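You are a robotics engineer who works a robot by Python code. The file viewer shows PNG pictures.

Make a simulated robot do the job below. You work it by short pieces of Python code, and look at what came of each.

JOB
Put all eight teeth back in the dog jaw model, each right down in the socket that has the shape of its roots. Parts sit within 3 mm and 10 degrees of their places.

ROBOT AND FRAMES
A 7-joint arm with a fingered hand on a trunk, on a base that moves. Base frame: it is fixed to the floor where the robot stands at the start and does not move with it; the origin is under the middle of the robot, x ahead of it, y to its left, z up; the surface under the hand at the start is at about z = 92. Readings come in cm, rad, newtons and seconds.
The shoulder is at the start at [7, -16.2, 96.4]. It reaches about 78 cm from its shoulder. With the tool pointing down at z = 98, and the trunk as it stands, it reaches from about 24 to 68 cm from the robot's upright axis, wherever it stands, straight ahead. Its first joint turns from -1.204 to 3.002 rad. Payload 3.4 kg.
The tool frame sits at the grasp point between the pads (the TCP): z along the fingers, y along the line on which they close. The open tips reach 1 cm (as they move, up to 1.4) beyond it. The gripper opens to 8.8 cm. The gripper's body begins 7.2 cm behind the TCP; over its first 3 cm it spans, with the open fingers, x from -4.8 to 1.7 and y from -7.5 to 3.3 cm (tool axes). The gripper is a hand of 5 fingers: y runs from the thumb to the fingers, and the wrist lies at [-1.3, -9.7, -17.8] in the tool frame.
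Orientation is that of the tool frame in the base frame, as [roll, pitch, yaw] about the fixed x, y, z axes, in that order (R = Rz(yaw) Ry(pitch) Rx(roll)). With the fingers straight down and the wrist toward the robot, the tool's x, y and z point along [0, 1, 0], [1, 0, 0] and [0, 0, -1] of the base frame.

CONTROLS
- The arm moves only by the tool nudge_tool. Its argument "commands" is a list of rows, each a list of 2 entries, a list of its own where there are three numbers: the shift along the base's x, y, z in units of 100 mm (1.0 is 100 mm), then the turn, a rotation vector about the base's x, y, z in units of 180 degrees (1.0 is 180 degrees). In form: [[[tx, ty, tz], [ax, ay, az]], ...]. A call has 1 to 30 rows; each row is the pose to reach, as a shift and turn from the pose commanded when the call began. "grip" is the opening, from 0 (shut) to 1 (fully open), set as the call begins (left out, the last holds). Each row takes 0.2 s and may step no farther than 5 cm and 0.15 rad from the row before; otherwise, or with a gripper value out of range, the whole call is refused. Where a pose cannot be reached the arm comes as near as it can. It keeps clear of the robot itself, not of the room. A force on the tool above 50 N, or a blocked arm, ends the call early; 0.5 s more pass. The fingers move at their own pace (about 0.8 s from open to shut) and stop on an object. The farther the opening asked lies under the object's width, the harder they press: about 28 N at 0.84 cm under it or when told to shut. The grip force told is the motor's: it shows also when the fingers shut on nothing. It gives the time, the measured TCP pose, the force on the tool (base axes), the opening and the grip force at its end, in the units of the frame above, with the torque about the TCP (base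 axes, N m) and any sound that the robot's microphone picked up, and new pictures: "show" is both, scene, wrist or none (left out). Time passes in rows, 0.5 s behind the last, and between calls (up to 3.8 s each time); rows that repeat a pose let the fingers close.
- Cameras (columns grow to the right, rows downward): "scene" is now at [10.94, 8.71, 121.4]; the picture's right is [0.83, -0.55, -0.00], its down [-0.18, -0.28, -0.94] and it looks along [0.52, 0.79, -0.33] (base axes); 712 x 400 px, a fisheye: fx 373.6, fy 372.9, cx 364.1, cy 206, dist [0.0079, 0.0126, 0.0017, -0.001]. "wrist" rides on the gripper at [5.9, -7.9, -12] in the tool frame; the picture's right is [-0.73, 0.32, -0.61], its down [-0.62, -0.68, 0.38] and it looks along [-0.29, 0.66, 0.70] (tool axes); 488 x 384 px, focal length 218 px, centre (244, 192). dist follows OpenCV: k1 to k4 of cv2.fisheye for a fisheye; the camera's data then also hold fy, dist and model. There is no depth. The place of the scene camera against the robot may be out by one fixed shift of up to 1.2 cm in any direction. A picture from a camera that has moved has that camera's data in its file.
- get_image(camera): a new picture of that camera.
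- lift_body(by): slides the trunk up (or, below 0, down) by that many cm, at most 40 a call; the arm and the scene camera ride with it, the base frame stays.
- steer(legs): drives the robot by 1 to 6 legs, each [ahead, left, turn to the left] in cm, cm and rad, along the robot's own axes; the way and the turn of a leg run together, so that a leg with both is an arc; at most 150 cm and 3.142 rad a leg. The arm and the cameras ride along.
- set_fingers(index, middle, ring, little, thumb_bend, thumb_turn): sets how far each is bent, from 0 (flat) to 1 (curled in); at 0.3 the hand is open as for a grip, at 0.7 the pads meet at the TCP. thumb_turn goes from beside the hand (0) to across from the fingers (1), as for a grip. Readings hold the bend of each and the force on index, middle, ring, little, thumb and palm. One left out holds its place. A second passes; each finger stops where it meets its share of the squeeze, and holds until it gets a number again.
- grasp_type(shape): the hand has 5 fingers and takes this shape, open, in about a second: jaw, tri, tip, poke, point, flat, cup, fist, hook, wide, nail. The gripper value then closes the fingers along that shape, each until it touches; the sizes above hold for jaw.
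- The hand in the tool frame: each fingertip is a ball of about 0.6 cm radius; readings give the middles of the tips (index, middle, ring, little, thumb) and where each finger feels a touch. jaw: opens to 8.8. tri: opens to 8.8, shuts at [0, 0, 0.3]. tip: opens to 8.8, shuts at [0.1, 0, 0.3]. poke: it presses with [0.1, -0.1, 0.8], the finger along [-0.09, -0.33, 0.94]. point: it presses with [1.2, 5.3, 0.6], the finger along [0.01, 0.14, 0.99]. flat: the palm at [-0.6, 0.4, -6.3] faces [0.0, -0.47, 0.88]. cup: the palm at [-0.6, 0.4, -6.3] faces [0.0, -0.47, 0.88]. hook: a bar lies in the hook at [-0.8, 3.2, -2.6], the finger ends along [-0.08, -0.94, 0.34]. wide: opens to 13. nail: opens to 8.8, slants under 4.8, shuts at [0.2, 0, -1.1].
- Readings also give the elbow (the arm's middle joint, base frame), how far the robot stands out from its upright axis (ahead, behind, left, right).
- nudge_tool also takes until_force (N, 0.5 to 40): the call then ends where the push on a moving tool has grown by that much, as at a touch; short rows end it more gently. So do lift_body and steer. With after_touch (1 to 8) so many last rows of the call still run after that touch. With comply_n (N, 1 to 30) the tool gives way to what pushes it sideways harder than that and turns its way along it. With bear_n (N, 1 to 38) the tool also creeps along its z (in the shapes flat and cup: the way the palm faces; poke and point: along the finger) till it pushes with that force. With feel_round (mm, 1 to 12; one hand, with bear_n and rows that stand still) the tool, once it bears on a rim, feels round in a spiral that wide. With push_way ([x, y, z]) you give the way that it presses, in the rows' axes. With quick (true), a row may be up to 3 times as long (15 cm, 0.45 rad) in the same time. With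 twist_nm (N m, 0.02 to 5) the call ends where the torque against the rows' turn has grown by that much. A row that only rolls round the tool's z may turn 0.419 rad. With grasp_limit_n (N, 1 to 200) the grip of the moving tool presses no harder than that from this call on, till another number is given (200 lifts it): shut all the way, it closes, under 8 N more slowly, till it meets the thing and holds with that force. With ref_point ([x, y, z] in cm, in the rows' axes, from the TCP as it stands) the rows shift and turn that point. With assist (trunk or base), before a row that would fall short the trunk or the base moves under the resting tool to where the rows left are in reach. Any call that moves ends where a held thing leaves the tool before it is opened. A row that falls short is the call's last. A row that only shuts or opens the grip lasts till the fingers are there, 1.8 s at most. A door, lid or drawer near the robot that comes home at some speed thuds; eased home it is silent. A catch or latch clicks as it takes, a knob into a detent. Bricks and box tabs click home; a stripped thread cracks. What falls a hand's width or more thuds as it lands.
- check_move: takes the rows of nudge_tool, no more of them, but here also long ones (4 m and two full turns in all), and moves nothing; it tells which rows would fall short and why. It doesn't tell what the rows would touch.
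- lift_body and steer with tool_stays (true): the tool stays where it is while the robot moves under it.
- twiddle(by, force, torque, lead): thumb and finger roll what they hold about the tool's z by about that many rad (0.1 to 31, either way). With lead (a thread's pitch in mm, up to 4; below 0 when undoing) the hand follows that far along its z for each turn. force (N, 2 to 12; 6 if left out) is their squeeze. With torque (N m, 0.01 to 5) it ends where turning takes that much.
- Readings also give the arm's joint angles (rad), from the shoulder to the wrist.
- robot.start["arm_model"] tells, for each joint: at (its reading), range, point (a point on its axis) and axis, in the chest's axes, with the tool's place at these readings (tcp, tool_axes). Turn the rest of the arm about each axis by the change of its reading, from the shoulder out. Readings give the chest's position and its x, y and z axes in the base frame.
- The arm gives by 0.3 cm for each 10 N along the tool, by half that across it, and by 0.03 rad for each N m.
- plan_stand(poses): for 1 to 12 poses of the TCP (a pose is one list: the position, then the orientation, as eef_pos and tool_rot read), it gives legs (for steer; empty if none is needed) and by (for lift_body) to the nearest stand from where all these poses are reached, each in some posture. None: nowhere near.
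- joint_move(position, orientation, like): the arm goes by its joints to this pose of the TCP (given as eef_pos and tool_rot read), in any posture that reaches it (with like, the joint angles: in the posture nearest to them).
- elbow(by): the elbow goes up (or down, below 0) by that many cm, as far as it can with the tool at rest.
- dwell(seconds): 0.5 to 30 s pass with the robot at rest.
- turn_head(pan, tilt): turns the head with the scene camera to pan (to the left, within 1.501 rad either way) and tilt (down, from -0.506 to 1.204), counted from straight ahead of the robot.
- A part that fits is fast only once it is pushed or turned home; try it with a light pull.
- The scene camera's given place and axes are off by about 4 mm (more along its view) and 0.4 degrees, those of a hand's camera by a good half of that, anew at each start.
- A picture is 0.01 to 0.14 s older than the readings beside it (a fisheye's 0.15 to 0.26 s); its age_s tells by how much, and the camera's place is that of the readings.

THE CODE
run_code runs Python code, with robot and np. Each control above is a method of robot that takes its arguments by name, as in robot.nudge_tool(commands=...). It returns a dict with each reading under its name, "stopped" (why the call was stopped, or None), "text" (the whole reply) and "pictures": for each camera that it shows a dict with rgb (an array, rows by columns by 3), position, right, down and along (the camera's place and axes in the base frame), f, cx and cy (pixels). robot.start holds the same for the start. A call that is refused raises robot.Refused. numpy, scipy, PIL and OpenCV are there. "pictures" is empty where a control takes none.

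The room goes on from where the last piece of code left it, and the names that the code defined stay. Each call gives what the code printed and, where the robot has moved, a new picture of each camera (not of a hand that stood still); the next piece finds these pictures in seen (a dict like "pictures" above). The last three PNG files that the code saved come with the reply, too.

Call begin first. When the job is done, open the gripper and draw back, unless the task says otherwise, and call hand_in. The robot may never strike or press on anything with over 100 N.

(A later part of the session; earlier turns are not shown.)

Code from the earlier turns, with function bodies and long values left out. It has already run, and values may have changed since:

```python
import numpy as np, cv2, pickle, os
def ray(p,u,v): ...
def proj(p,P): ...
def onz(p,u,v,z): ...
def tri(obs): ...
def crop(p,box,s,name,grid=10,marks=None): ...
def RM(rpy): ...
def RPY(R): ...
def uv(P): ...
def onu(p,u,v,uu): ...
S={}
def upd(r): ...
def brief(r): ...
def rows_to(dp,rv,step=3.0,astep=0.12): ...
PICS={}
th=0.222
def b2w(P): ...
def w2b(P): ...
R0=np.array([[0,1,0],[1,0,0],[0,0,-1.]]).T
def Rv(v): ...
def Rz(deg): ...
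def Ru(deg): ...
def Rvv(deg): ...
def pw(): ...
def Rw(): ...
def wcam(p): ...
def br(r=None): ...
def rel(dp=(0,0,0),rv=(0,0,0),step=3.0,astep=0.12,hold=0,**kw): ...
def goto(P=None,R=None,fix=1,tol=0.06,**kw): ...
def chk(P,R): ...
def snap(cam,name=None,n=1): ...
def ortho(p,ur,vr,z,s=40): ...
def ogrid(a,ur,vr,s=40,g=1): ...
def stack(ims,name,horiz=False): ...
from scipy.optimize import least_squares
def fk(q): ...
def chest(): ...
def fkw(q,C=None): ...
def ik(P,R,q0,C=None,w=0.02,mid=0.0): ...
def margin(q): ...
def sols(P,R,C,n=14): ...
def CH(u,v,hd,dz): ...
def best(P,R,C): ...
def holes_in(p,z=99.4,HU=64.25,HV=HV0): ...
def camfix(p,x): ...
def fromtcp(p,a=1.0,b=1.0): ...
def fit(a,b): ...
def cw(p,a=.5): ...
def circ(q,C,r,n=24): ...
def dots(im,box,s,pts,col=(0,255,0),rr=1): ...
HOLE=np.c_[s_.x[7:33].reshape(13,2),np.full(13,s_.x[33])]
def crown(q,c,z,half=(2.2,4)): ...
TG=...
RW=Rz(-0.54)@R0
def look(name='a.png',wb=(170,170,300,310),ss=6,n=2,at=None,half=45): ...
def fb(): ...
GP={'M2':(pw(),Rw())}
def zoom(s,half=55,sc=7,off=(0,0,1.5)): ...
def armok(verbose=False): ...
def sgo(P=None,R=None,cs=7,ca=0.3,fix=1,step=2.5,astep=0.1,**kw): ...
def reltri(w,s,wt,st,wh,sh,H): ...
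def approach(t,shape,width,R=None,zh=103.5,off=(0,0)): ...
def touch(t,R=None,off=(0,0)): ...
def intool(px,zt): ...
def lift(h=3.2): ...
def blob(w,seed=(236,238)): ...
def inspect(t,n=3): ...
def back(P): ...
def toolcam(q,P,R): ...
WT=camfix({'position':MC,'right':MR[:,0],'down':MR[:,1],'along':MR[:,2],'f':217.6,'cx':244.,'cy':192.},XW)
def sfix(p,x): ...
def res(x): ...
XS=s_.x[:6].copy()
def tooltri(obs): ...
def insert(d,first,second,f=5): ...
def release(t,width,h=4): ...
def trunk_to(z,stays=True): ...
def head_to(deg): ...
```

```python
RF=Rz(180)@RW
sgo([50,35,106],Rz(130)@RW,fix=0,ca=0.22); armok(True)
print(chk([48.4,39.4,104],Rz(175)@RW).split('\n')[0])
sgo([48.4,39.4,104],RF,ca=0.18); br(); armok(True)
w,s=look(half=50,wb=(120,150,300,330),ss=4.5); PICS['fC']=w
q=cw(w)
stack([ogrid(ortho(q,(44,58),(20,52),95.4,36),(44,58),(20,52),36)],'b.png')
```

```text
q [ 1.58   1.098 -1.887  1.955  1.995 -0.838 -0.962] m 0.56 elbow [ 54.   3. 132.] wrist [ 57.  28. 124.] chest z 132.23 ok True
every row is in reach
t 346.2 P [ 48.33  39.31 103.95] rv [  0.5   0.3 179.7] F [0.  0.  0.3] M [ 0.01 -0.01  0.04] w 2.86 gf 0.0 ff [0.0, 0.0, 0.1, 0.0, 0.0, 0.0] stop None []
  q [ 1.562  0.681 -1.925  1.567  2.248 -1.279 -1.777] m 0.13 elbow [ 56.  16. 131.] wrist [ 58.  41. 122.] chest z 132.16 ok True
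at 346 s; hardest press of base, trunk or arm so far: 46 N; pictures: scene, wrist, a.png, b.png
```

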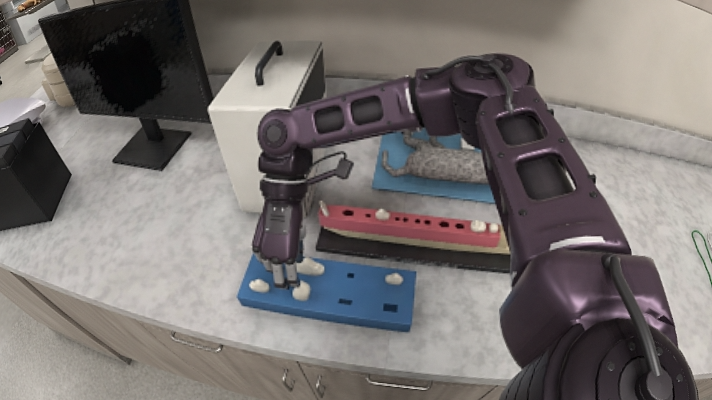

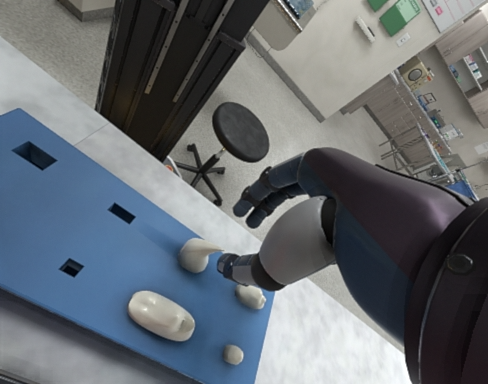

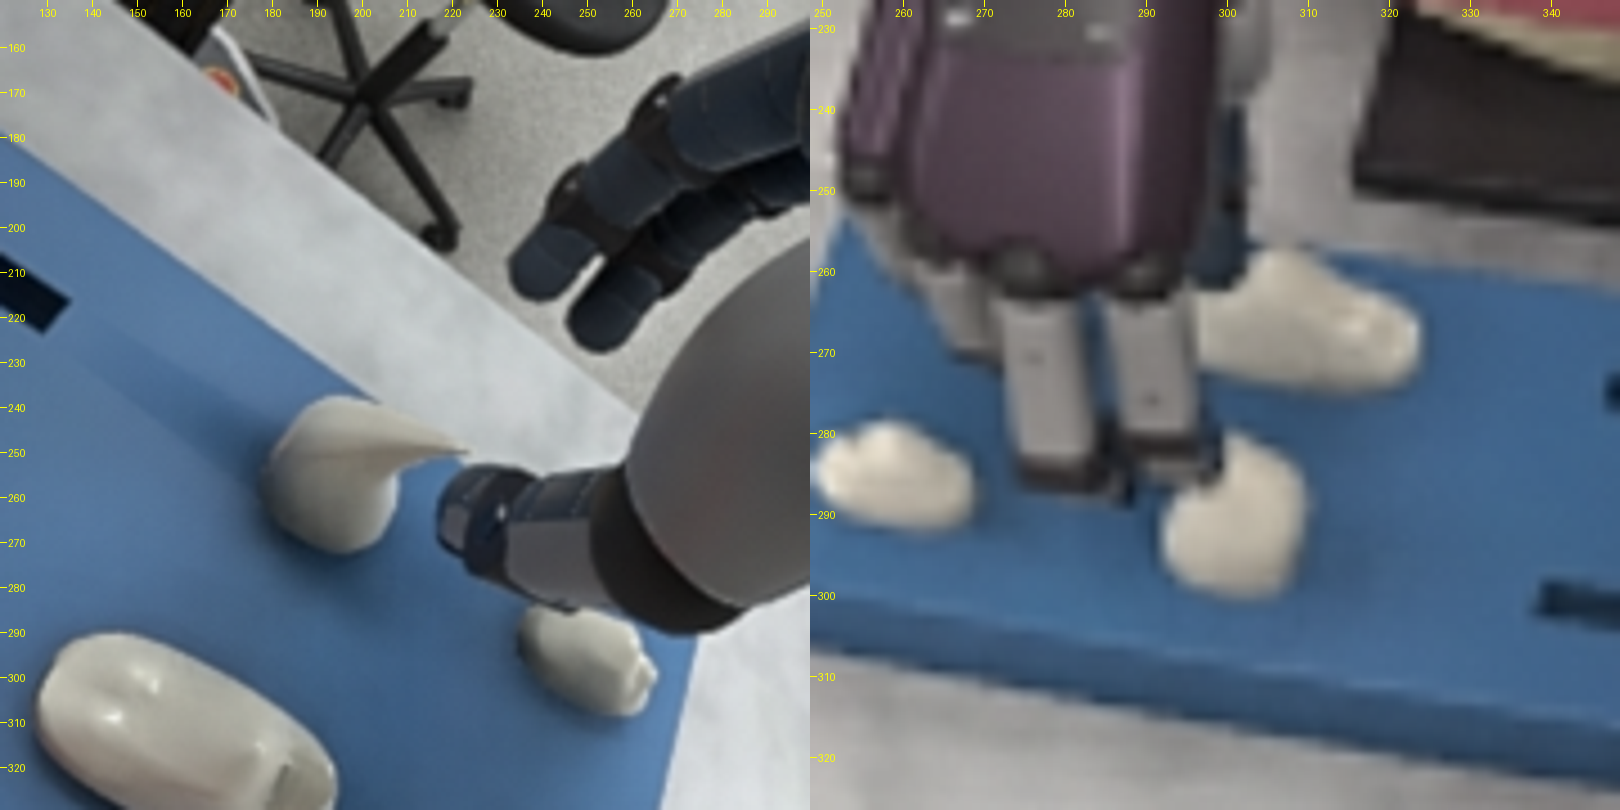

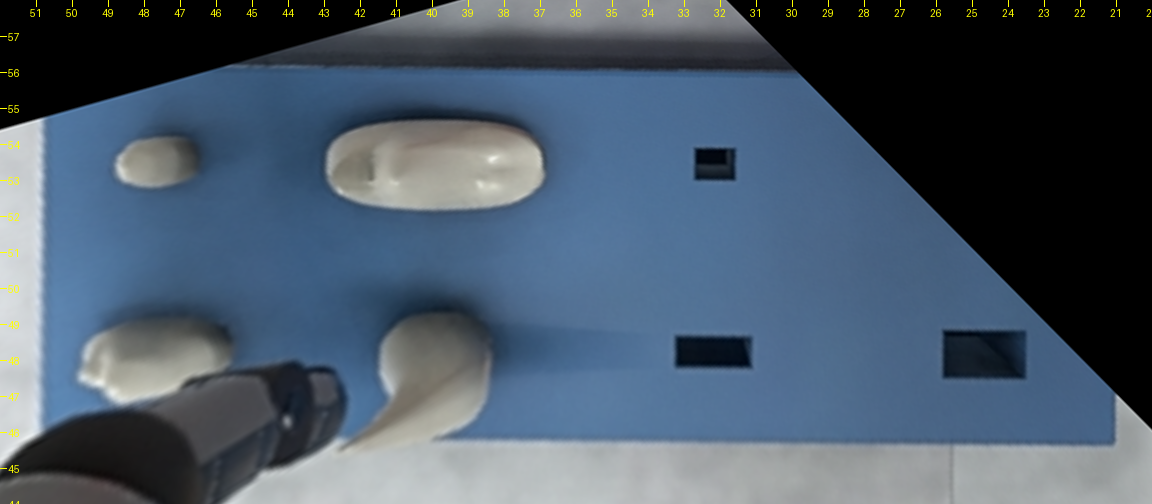

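```python
TG['C']=(48.33,39.45)
rel(grip=3.4/8.75,hold=3)
r=goto([*TG['C'],99.5],RF,step=0.8,until_force=3,fix=0); br(); fb(); armok(True)
if not r['stopped']:
    r=goto([*TG['C'],97.6],RF,step=0.4,until_force=3); br(); fb()
w,s=look(half=40)
```

```text
t 349.8 P [48.54 39.35 99.58] rv [ -0.8  -0.6 179. ] F [ 0.1  0.3 -0.8] M [ 0.03 -0.02 -0.03] w 3.32 gf 0.0 ff [0.1, 0.1, 0.1, 0.0, 0.0, 0.1] stop None []
  tips [0.8, 2.21, 0.32] [-0.67, 2.25, 0.3] [-0.04, -2.48, 0.31] touch None
  q [ 1.463  0.658 -1.925  1.51   2.189 -1.218 -1.822] m 0.20 elbow [ 55.  17. 129.] wrist [ 58.  40. 117.] chest z 132.16 ok True
t 351.9 P [48.3  39.44 97.64] rv [  0.1   0.4 179.6] F [-0.1  0.  -1.1] M [0.02 0.01 0.01] w 3.32 gf 0.1 ff [0.0, 0.0, 0.1, 0.1, 0.1, 0.0] stop None []
  tips [0.8, 2.21, 0.32] [-0.67, 2.25, 0.3] [-0.04, -2.48, 0.31] touch None
at 352 s; hardest press of base, trunk or arm so far: 46 N; pictures: scene, wrist, a.png
```

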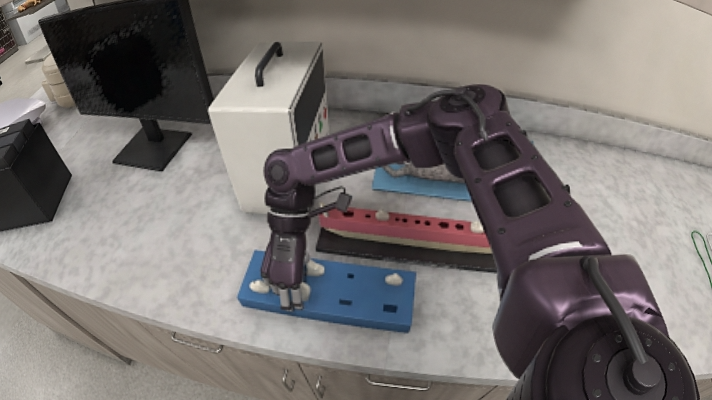

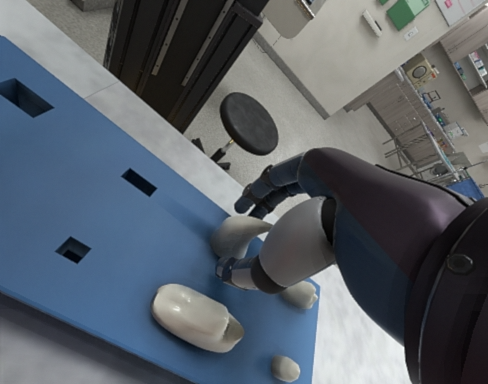

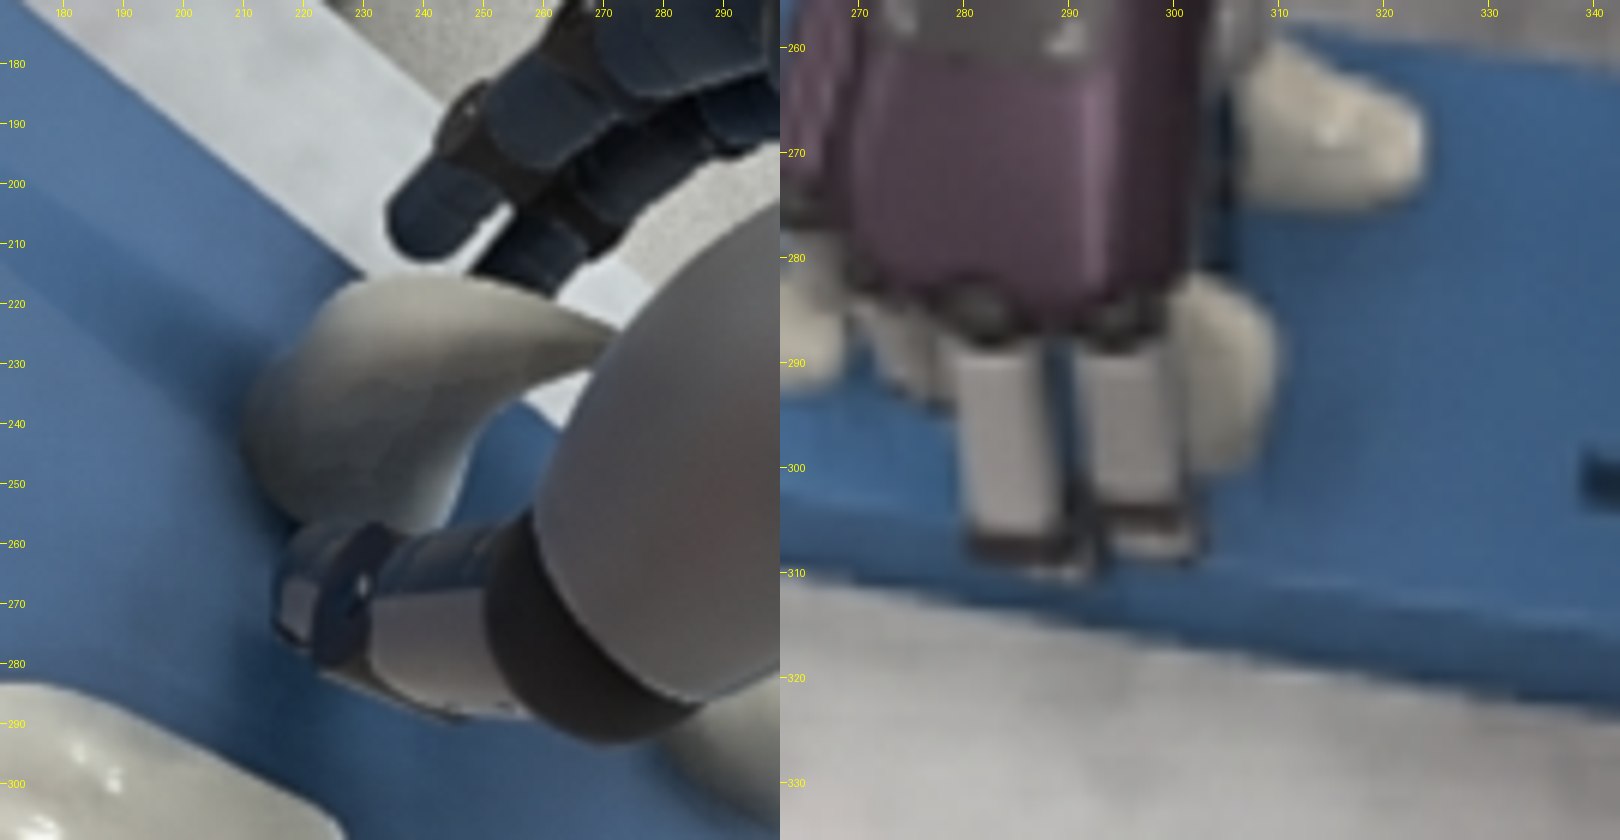

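```python
touch('C',RF)
w0=snap('wrist',None,2)
r=rel([0,0,0.03],grip=0.0,grasp_limit_n=8,hold=7); br(); fb()
PICS['gC']=snap('wrist',None,2); GP['C']=(pw(),Rw())
stack([crop(w0,(170,170,300,310),6,None),crop(PICS['gC'],(170,170,300,310),6,None)],'a.png',True)
```

```text
t 353.2 P [48.36 39.46 96.81] rv [ -0.3   0.4 179.7] F [-0.4  0.8  0.3] M [-0.02 -0.01 -0.01] w 3.32 gf 0.1 ff [0.1, 0.0, 0.0, 0.0, 0.0, 0.0] stop None []
t 355.1 P [48.42 39.39 96.58] rv [ -0.3   0.4 179.7] F [0.6 0.4 1.9] M [0.05 0.04 0.03] w 3.35 gf 0.0 ff [0.1, 1.2, 0.0, 0.0, 0.4, 0.0] stop stopped in row 6: the force on the tool changed by as much as was asked; the commanded pose now lies on the row's line, as far along as the tool got []
  tips [0.8, 2.21, 0.32] [-0.67, 2.25, 0.3] [-0.04, -2.48, 0.31] touch [None, [-1.1, 2.15, 0.98], None, None, [0.31, -2.74, 1.0]]
t 357.2 P [48.39 39.37 96.58] rv [ -0.3   0.4 179.7] F [-0. -1.  0.] M [-0.03 -0.03  0.01] w 1.71 gf 8.2 ff [3.8, 3.3, 0.0, 0.0, 7.2, 0.0] stop None []
  tips [0.72, 1.19, 0.26] [-0.87, 1.33, 0.31] [-0.03, -1.65, 0.19] touch [[0.73, 0.81, 0.2], [-0.7, 0.93, 0.15], None, None, [-0.03, -1.19, 0.2]]
at 357 s; hardest press of base, trunk or arm so far: 46 N; pictures: scene, wrist, a.png
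```

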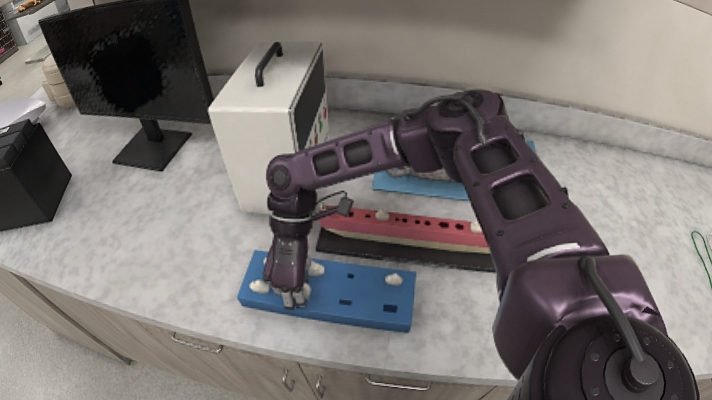

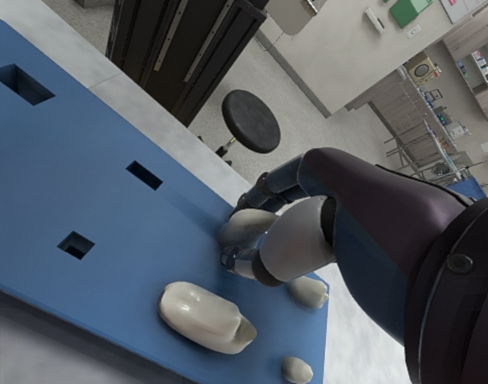

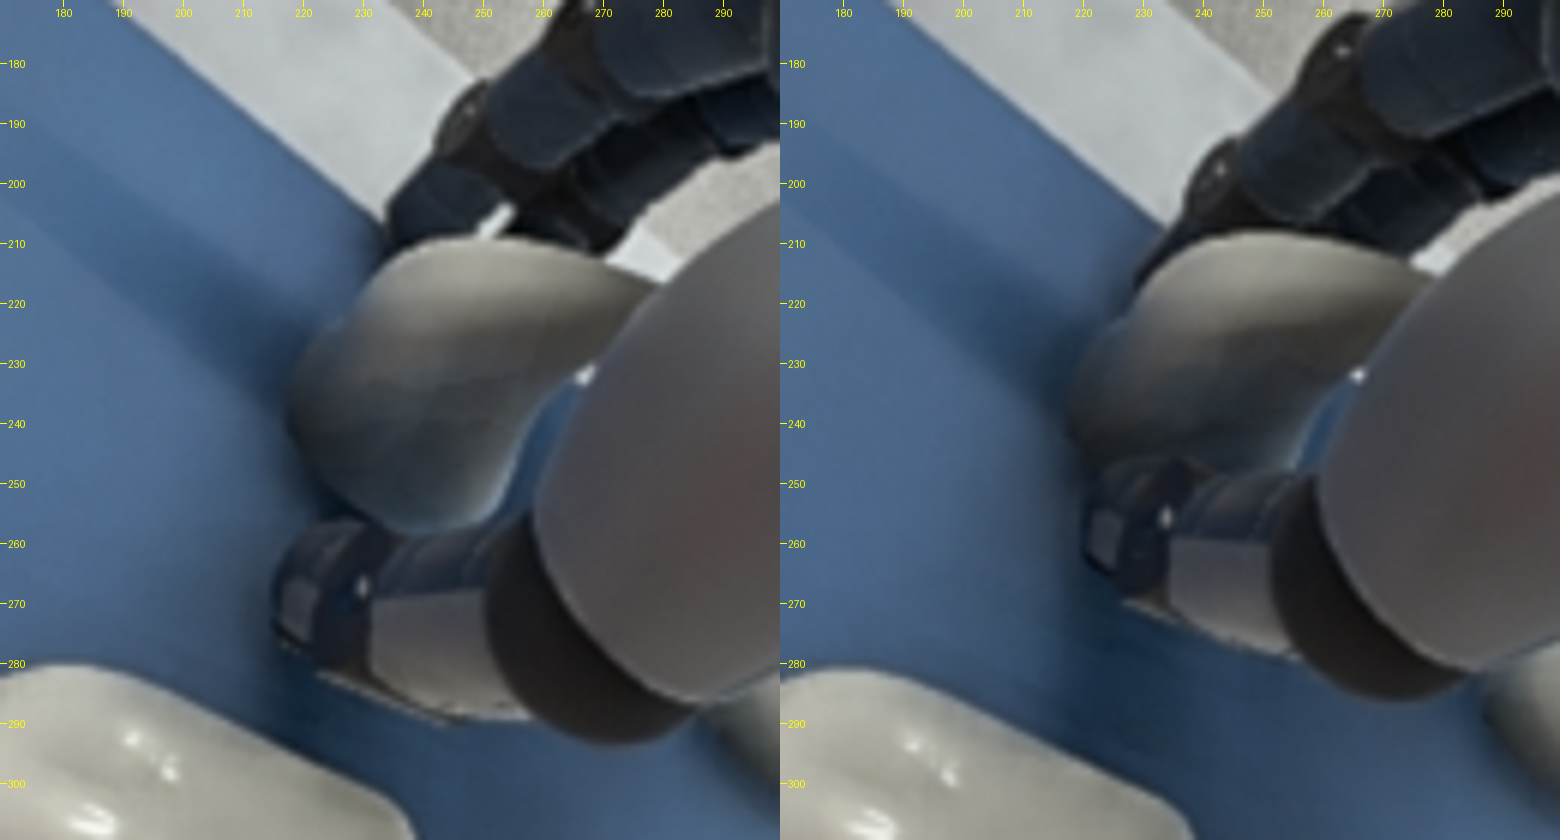

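```python
lift(5.0); armok(True)
w,s=look(half=40); PICS['hC']=w
```

```text
t 358.8 P [48.28 39.51 97.75] rv [ -0.3   0.4 179.7] F [-0.1 -0.8 -0.7] M [ 0.01 -0.01  0.01] w 1.68 gf 7.9 ff [3.1, 3.9, 0.0, 0.1, 6.8, 0.1] stop None []
  tips [0.72, 1.19, 0.26] [-0.87, 1.33, 0.31] [0.01, -1.45, 0.3] touch [[0.65, 0.8, 0.29], [-0.76, 0.86, 0.35], None, None, [-0.01, -1.12, 0.28]]
t 360.9 P [ 48.3   39.46 101.79] rv [ -0.3   0.4 179.7] F [ 0.5 -0.7 -0.2] M [ 0.    0.01 -0.01] w 1.68 gf 8.1 ff [3.0, 3.9, 0.0, 0.1, 6.9, 0.1] stop None []
  tips [0.72, 1.19, 0.26] [-0.87, 1.33, 0.31] [0.01, -1.45, 0.3] touch [[0.6, 0.83, 0.36], [-0.71, 0.87, 0.35], None, None, [-0.1, -1.09, 0.18]]
  q [ 1.492  0.668 -1.897  1.538  2.196 -1.262 -1.785] m 0.15 elbow [ 55.  17. 129.] wrist [ 58.  41. 120.] chest z 132.27 ok True
at 361 s; hardest press of base, trunk or arm so far: 46 N; pictures: scene, wrist, a.png
```

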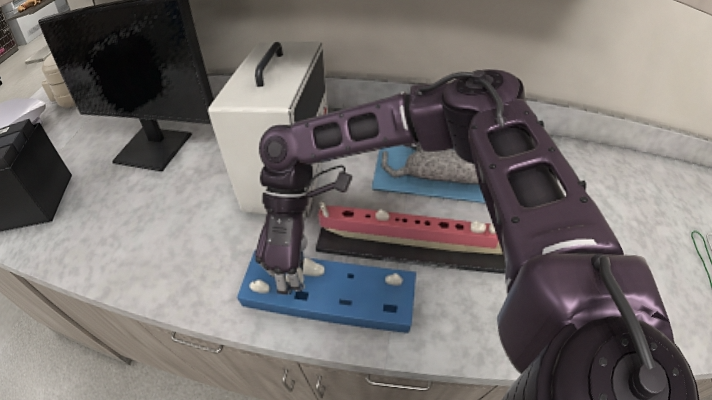

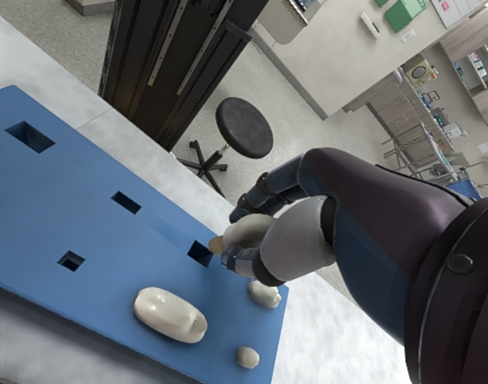

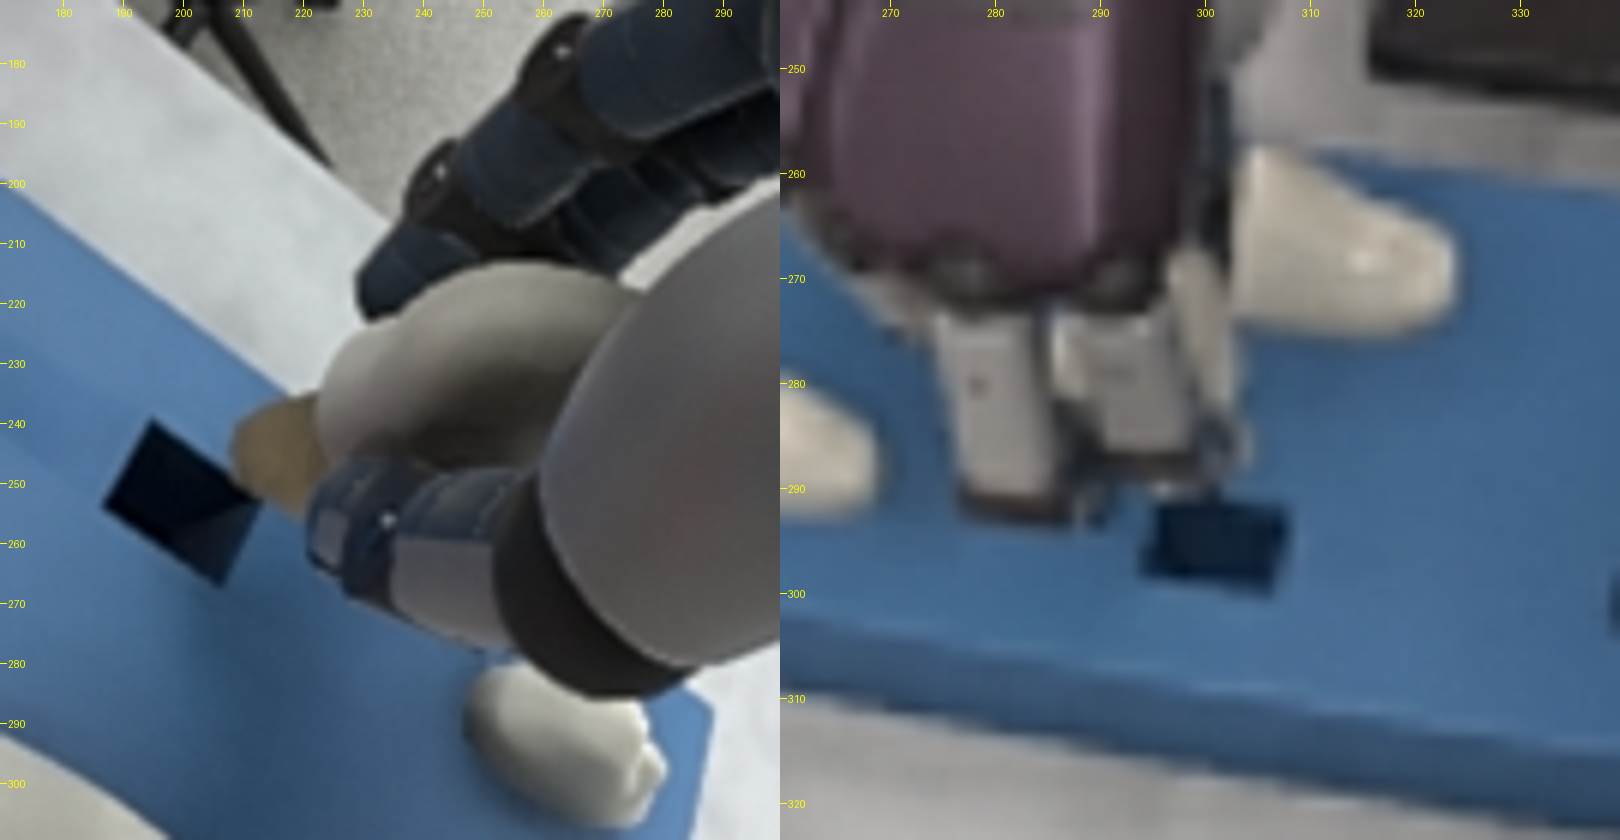

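```python
def unflip():
    sgo([49,38,105.5],Rz(172)@RW,fix=0)
    sgo([50,35,106.5],Rz(130)@RW,fix=0,ca=0.25); sgo([53,31,108],Rz(80)@RW,fix=0); br(); fb(); S['u1']=snap('wrist')
    head_to(0); trunk_to(109); br(); fb(); armok(True); S['u2']=snap('wrist')
    robot.turn_head(pan=0.05,tilt=0.6)
unflip()
w,s=look(half=45)
stack([crop(S[k],(170,170,300,310),5,None) for k in ('u1','u2')],'b.png',True)
```

```text
t 367.8 P [ 53.1   31.12 107.97] rv [-0.1  0.3 79.5] F [-0.3  0.4 -0.8] M [ 0.03  0.02 -0.02] w 1.68 gf 8.0 ff [3.0, 3.8, 0.1, 0.0, 6.8, 0.0] stop None []
  tips [0.63, 1.06, 0.31] [-0.87, 1.33, 0.31] [0.01, -1.45, 0.3] touch [[0.65, 0.74, 0.27], [-0.65, 0.92, 0.35], None, None, [-0.08, -1.05, 0.25]]
base [ 8.831 20.775] -0.2291831180523295
t 381.3 P [ 53.1   31.11 107.83] rv [ 0.5  0.2 79.4] F [-0.  -0.6 -0.4] M [-0.02 -0.02  0.01] w 1.6 gf 8.3 ff [3.3, 3.8, 0.1, 0.0, 6.7, 0.1] stop None []
  tips [0.63, 1.06, 0.31] [-0.62, 1.38, 0.4] [-0.1, -1.54, 0.17] touch [[0.64, 0.84, 0.3], [-0.59, 0.94, 0.32], None, None, [-0.15, -1.16, 0.21]]
  q [ 1.953  0.34  -1.506  1.618  1.997 -1.093 -0.072] m 0.32 elbow [ 44.  -3. 120.] wrist [ 53.  21. 126.] chest z 108.85 ok True
at 383 s; hardest press of base, trunk or arm so far: 46 N; pictures: scene, wrist, a.png, b.png
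```

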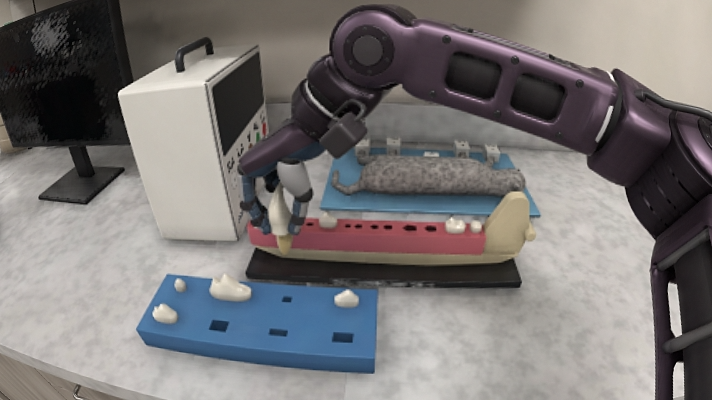

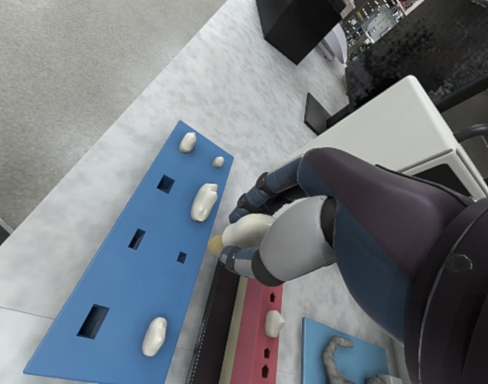

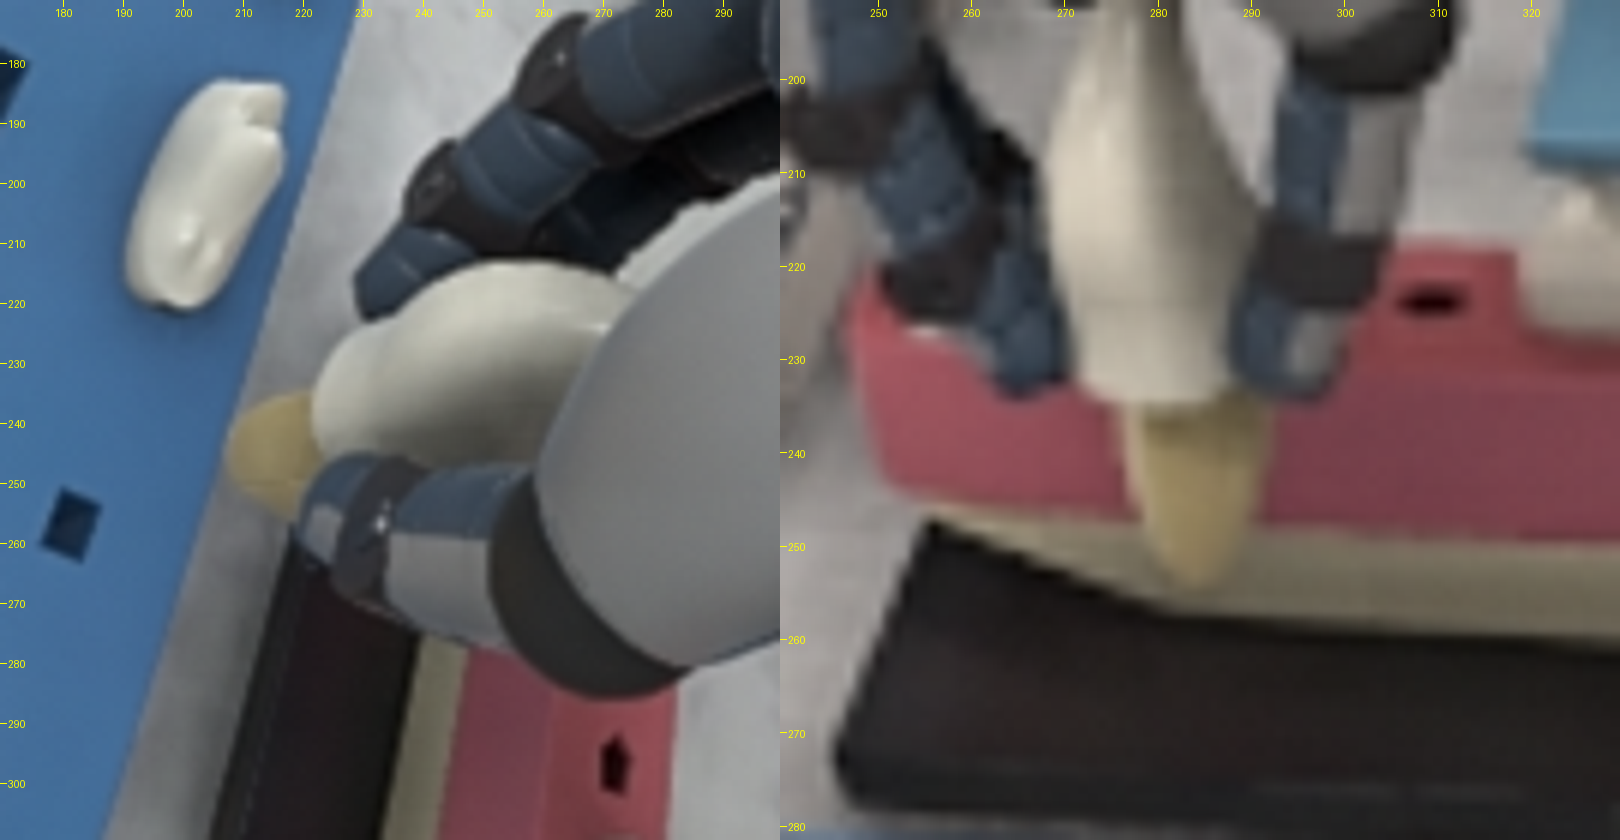

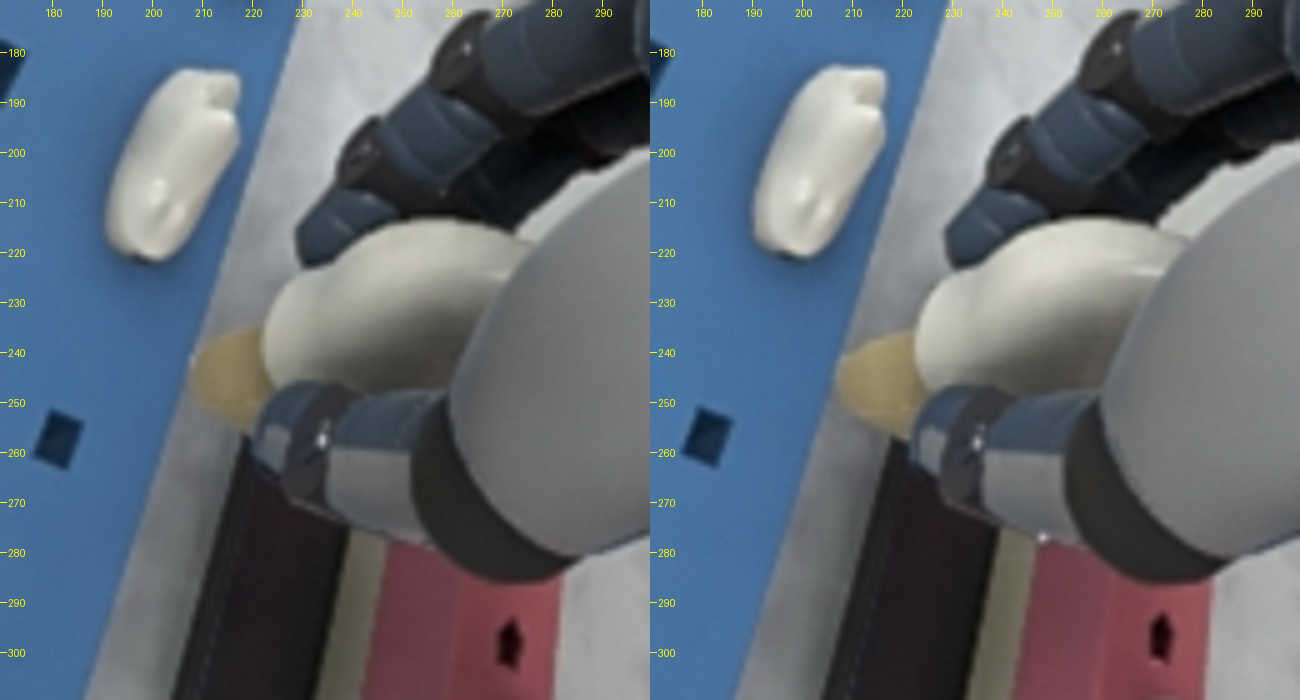

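```python
PICS['yC']=s
sgo([51,27,110],Rz(30)@RW,fix=0)
inspect('C')
r=robot.turn_head(pan=-0.4,tilt=0.15)
sgo([37,15,130.5],Rz(53)@Ru(86)@RW,fix=0,cs=4); br(); armok(True); s3=snap('scene','iCc',3)
stack([zoom(PICS['iCa'],70,5),zoom(PICS['iCb'],70,5),zoom(s3,55,6.36)],'a.png',True)
```

```text
t 397.3 P [ 38.99  22.97 129.74] rv [79.2 37.  39.9] F [ 0.1 -0.  -0.2] M [0.   0.01 0.04] w 1.59 gf 8.0 ff [3.3, 3.5, 0.0, 0.0, 6.8, 0.0] stop None []
  q [ 1.644  0.742 -0.85   1.946  2.555 -0.85   1.08 ] m 0.31 elbow [ 40. -14. 113.] wrist [ 46.   4. 130.] chest z 109.25 ok True
  tips [0.63, 1.06, 0.31] [-0.81, 1.37, 0.27] [-0.11, -1.6, 0.23] touch [[0.45, 0.68, 0.33], [-0.74, 0.88, 0.37], None, None, [-0.08, -1.18, 0.21]]
t 401.2 P [ 36.88  14.79 130.41] rv [79.1 39.7 42. ] F [-0.2  0.3 -0.4] M [0.02 0.02 0.01] w 1.59 gf 8.3 ff [3.6, 3.3, 0.1, 0.0, 6.8, 0.0] stop None []
  q [ 1.511  0.808 -0.531  1.895  2.621 -1.114  1.169] m 0.24 elbow [ 38. -16. 109.] wrist [ 45.  -4. 130.] chest z 107.63 ok True
at 401 s; hardest press of base, trunk or arm so far: 46 N; pictures: scene, wrist
```

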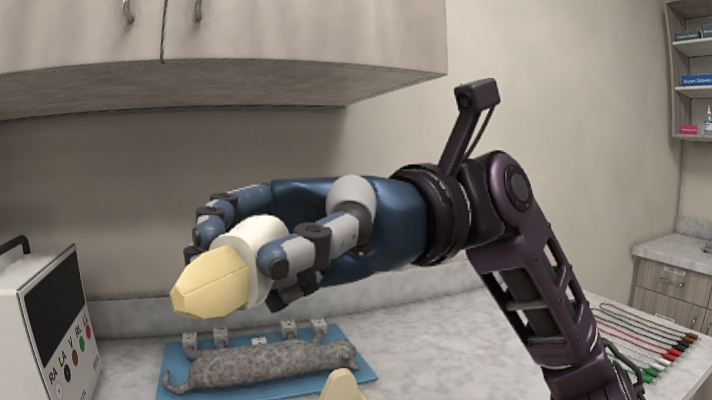

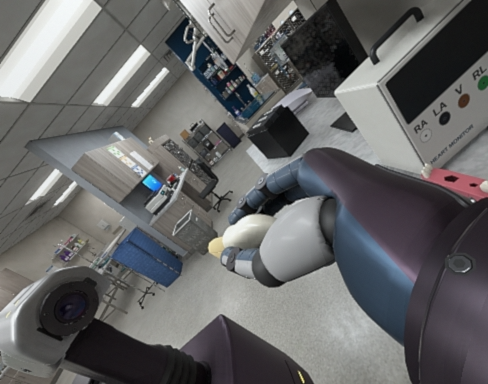

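```python
stack([crop(PICS['iCa'],(260,240,400,360),4.5,None,20),crop(PICS['iCb'],(250,250,390,370),4.5,None,20),crop(s3,(160,205,300,325),4.5,None,20)],'c.png',True)
```

```text
at 401 s; hardest press of base, trunk or arm so far: 46 N; pictures: c.png
```

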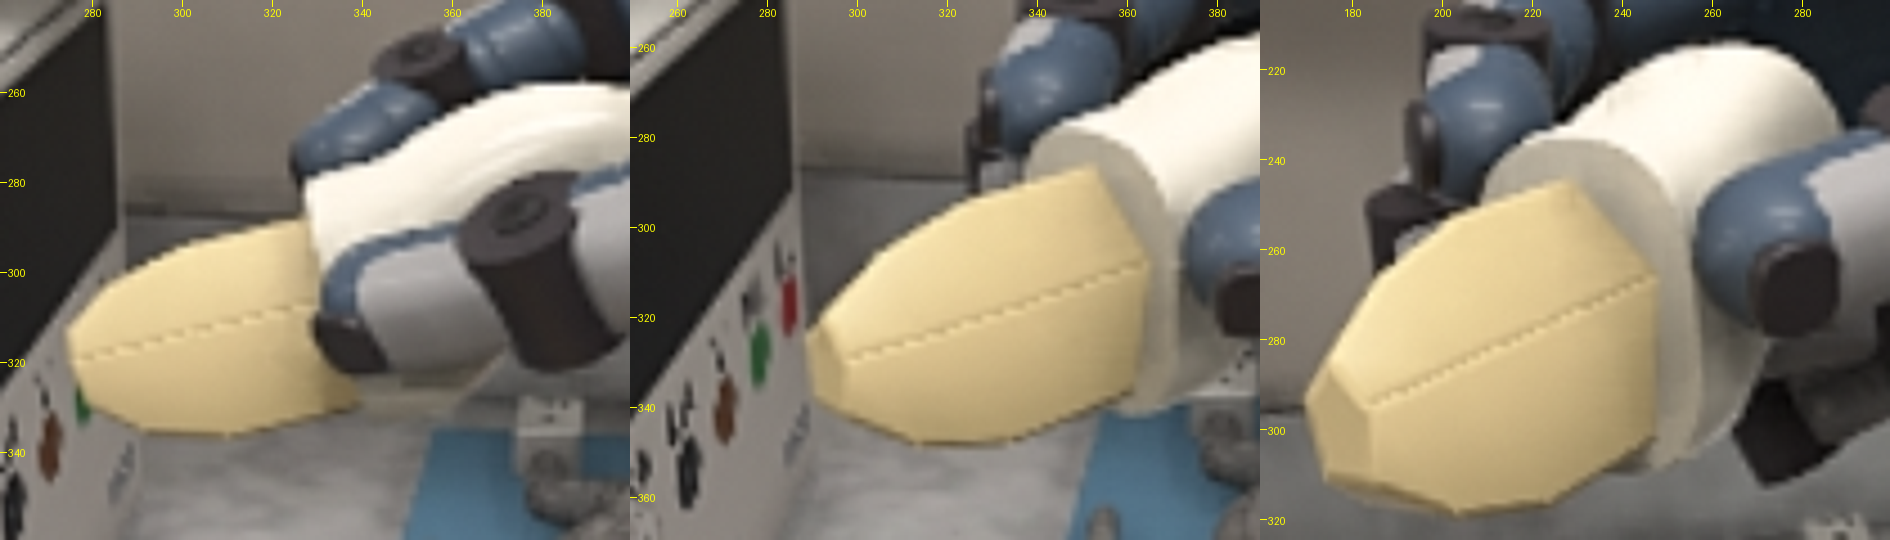

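```python
ang=np.radians([0,-72,-144,144,72])
obsC={'iCb':[((0,0),(352.2,286.2)),((0,1),(364.6,307.7)),((0,2),(361.7,335.7)),((1,0),(292.2,319.5)),((1,1),(297.3,330.6)),((1,2),(297.3,341.7))],
'iCc':[((0,0),(229,244.5)),((0,1),(247.7,266)),((0,2),(247.3,301.2)),((1,0),(175,284.5)),((1,1),(183.3,295.2)),((1,2),(184,310.5)),((1,3),(174.4,310.7)),((1,4),(169.7,294.5))],
'iCa':[((1,0),(274.3,312)),((1,1),(276.3,319)),((1,2),(278.5,329))]}
def resC(x):
    R=Rv(x[3:6]); r=[]
    for k,(n,ob) in enumerate(obsC.items()):
        p=PICS[n]; q=toolcam(sfix(p,XS),p['P'],p['R'])
        for (lv,i),px in ob:
            sc_=x[8] if lv else 1
            X=x[:3]+R@np.array([x[6]*sc_*np.cos(ang[i]),x[7]*sc_*np.sin(ang[i]),x[9]*lv])
            r+=list((proj(q,X)+x[10+2*k:12+2*k]-px)/0.6)
    r+=list(x[10:]/3)+list((proj(WT,x[:3]+R@[0,0,x[9]])-[212,246])/1.5)
    return np.array(r)
s_=least_squares(resC,np.r_[0,0,1,0,0,0,1.1,.75,.35,2.8,np.zeros(6)]); x=s_.x
print(x[:3],np.degrees(x[3:6]),x[6:10],x[10:],np.sqrt(np.mean(s_.fun**2))); print(np.degrees(np.sqrt(np.diag(np.linalg.inv(s_.jac.T@s_.jac)))[3:6]))
TC=x[:3].copy(); RC=Rv(x[3:6]); LC=x[9]
```

```text
[-0.584  0.225  1.285] [-1.294  7.195  5.649] [1.148 0.763 0.396 2.966] [10.882  3.324 -7.764  0.74  -0.534  6.37 ] 1.2518536954258401
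[1.176 0.611 0.761]
at 401 s; hardest press of base, trunk or arm so far: 46 N; pictures: none, as the robot has not moved
```

```python
sgo([39,23,129],Rz(45)@Ru(80)@RW,fix=0,cs=4)
back([58,30,108])
RK=RW@Rv(np.radians([-1,8,5.5])).T
tipT=np.array([-0.05,0.15,4.1])
P=HOLE[0]+[0,0,1.0]-RK@tipT; print(P, chk(P,RK).split('\n')[0])
sgo(P+[0,0,2],RK,fix=0); goto(P,RK,step=0.7,until_force=4); br(); fb(); armok(True)
w,s=look(half=40)
```

```text
t 414.0 P [ 57.89  30.13 107.98] rv [-0.  -0.3 -0.4] F [ 0.2  0.2 -1.3] M [ 0.01 -0.01  0.01] w 1.43 gf 7.7 ff [3.6, 3.1, 0.0, 0.1, 6.5, 0.0] stop None []
  q [ 2.358  0.087 -1.927  1.587  1.709 -1.232  1.454] m 0.18 elbow [ 38.   5. 129.] wrist [ 48.  29. 126.] chest z 107.66 ok True
  tips [0.7, 1.0, 0.31] [-0.82, 1.38, 0.29] [-0.02, -1.59, 0.27] touch [[0.53, 0.69, 0.35], [-0.71, 0.87, 0.26], None, None, [-0.14, -1.22, 0.32]]
[ 64.392  34.789 104.186] every row is in reach
t 418.2 P [ 64.47  34.64 104.19] rv [-8.1  1.2  5.2] F [ 0.1 -0.  -0.4] M [0.   0.   0.01] w 1.57 gf 7.0 ff [2.6, 3.6, 0.0, 0.1, 6.1, 0.0] stop None []
  tips [0.77, 1.09, 0.29] [-0.72, 1.35, 0.32] [-0.01, -1.54, 0.16] touch [[0.49, 0.8, 0.33], [-0.7, 0.94, 0.29], None, None, [-0.13, -1.12, 0.32]]
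  q [ 2.1   -0.155 -1.864  1.094  1.587 -1.335  1.107] m 0.08 elbow [ 42.  13. 122.] wrist [ 55.  35. 122.] chest z 107.6 ok True
at 418 s; hardest press of base, trunk or arm so far: 46 N; pictures: scene, wrist, a.png
```

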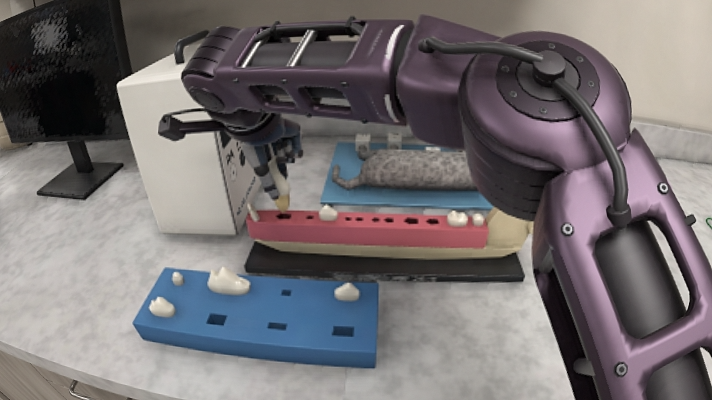

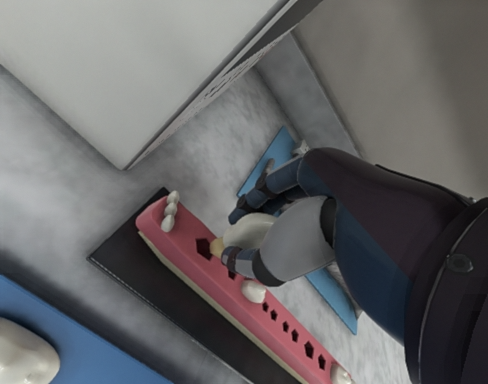

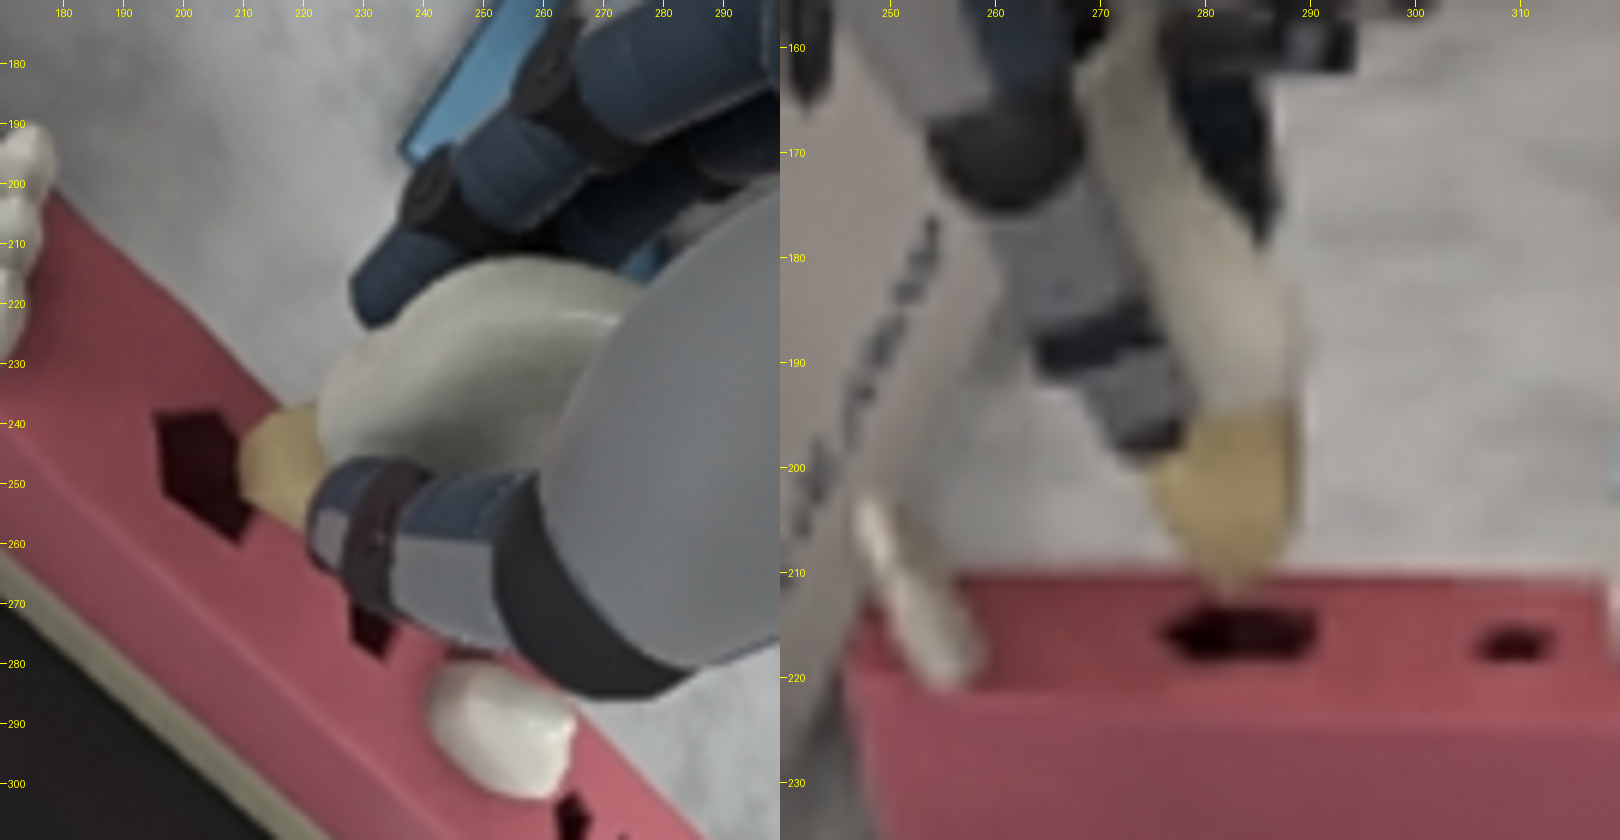

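```python
X=reltri(w,s,(212,247),(282.3,210.3),(204.3,248),(283.7,216),HOLE[0])
ds=proj(s,HOLE[0])-(283.7,216)
pts=[proj(s,X+[0,dv,h])-ds for h in (0,1.5,2.9) for dv in (-1,0,1.15)]
crop(s,(262,182,302,222),20,'c.png',10,marks=pts); print(np.round(pts,1))
```

```text
hole px resid [ 0.6 -0.9] [3.7 4.5] tip-hole [-0.07  0.02  1.09] [array([-0.7,  0.2]), array([ 0.2, -0.3])]
[[289.5 210.2]
 [282.5 210. ]
 [274.5 209.7]
 [288.3 201.2]
 [281.2 201. ]
 [273.1 200.8]
 [287.2 192.5]
 [280.  192.4]
 [271.8 192.2]]
at 418 s; hardest press of base, trunk or arm so far: 46 N; pictures: c.png
```

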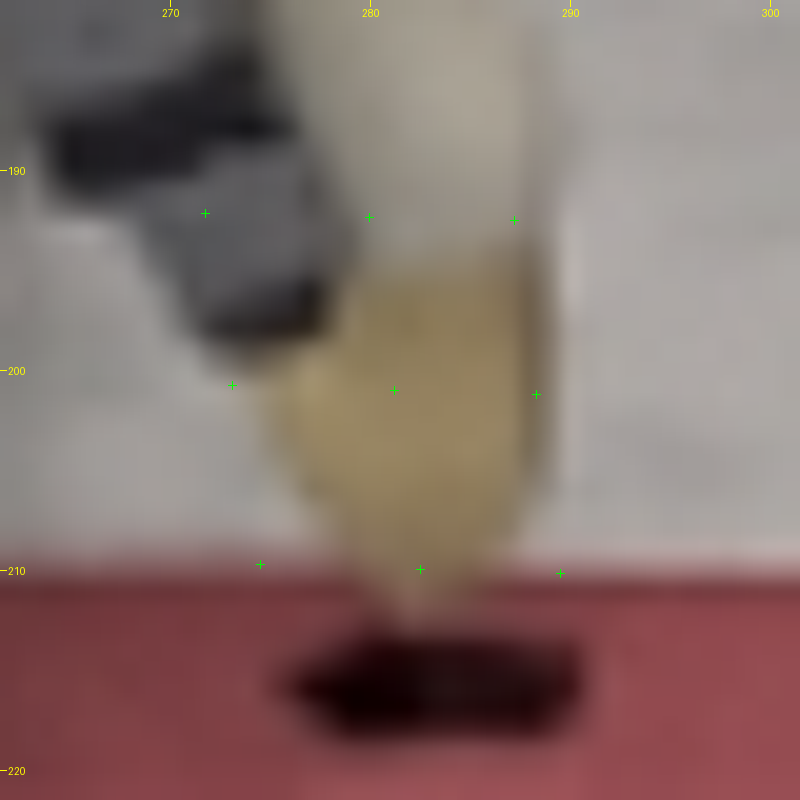

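```python
tipT=Rw().T@(X-pw()); trunk_to(115); br(); armok(True)
RK=Ru(-3)@RK
goto(HOLE[0]+[0,0,0.7]-RK@tipT,RK,step=0.4,until_force=4); br(); armok(True)
r=rel([0,0,-2.0],step=0.2,until_force=3.5); br(); fb()
w,s=look(half=40)
```

```text
t 419.9 P [ 64.55  34.81 104.08] rv [-8.2  1.2  5.2] F [ 0.3  0.4 -0.4] M [ 0.01  0.01 -0.02] w 1.57 gf 5.8 ff [2.5, 2.9, 0.1, 0.0, 5.2, 0.1] stop None []
  q [ 1.986 -0.141 -1.929  1.216  1.463 -1.253  1.257] m 0.16 elbow [ 44.  12. 126.] wrist [ 55.  35. 122.] chest z 114.98 ok True
t 421.1 P [ 64.56  34.8  103.79] rv [-10.8   1.2   5.2] F [ 0.2 -0.4  0.8] M [0.   0.   0.01] w 1.4 gf 5.4 ff [2.4, 2.4, 0.0, 0.1, 4.7, 0.0] stop None []
  q [ 1.962 -0.168 -1.906  1.178  1.433 -1.309  1.227] m 0.10 elbow [ 44.  13. 126.] wrist [ 55.  36. 122.] chest z 115.09 ok True
t 423.7 P [ 64.37  34.77 101.93] rv [-10.9   1.    5.1] F [2.6 1.8 0. ] M [ 0.05 -0.02  0.02] w 1.51 gf 7.5 ff [3.4, 4.2, 0.1, 0.0, 5.5, 0.0] stop None []
  tips [0.69, 1.16, 0.23] [-0.76, 1.25, 0.35] [0.04, -1.44, 0.16] touch [[0.52, 0.89, 0.43], [-0.72, 1.04, 0.3], None, None, [0.03, -1.13, 0.22]]
at 424 s; hardest press of base, trunk or arm so far: 46 N; pictures: scene, wrist, a.png
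```

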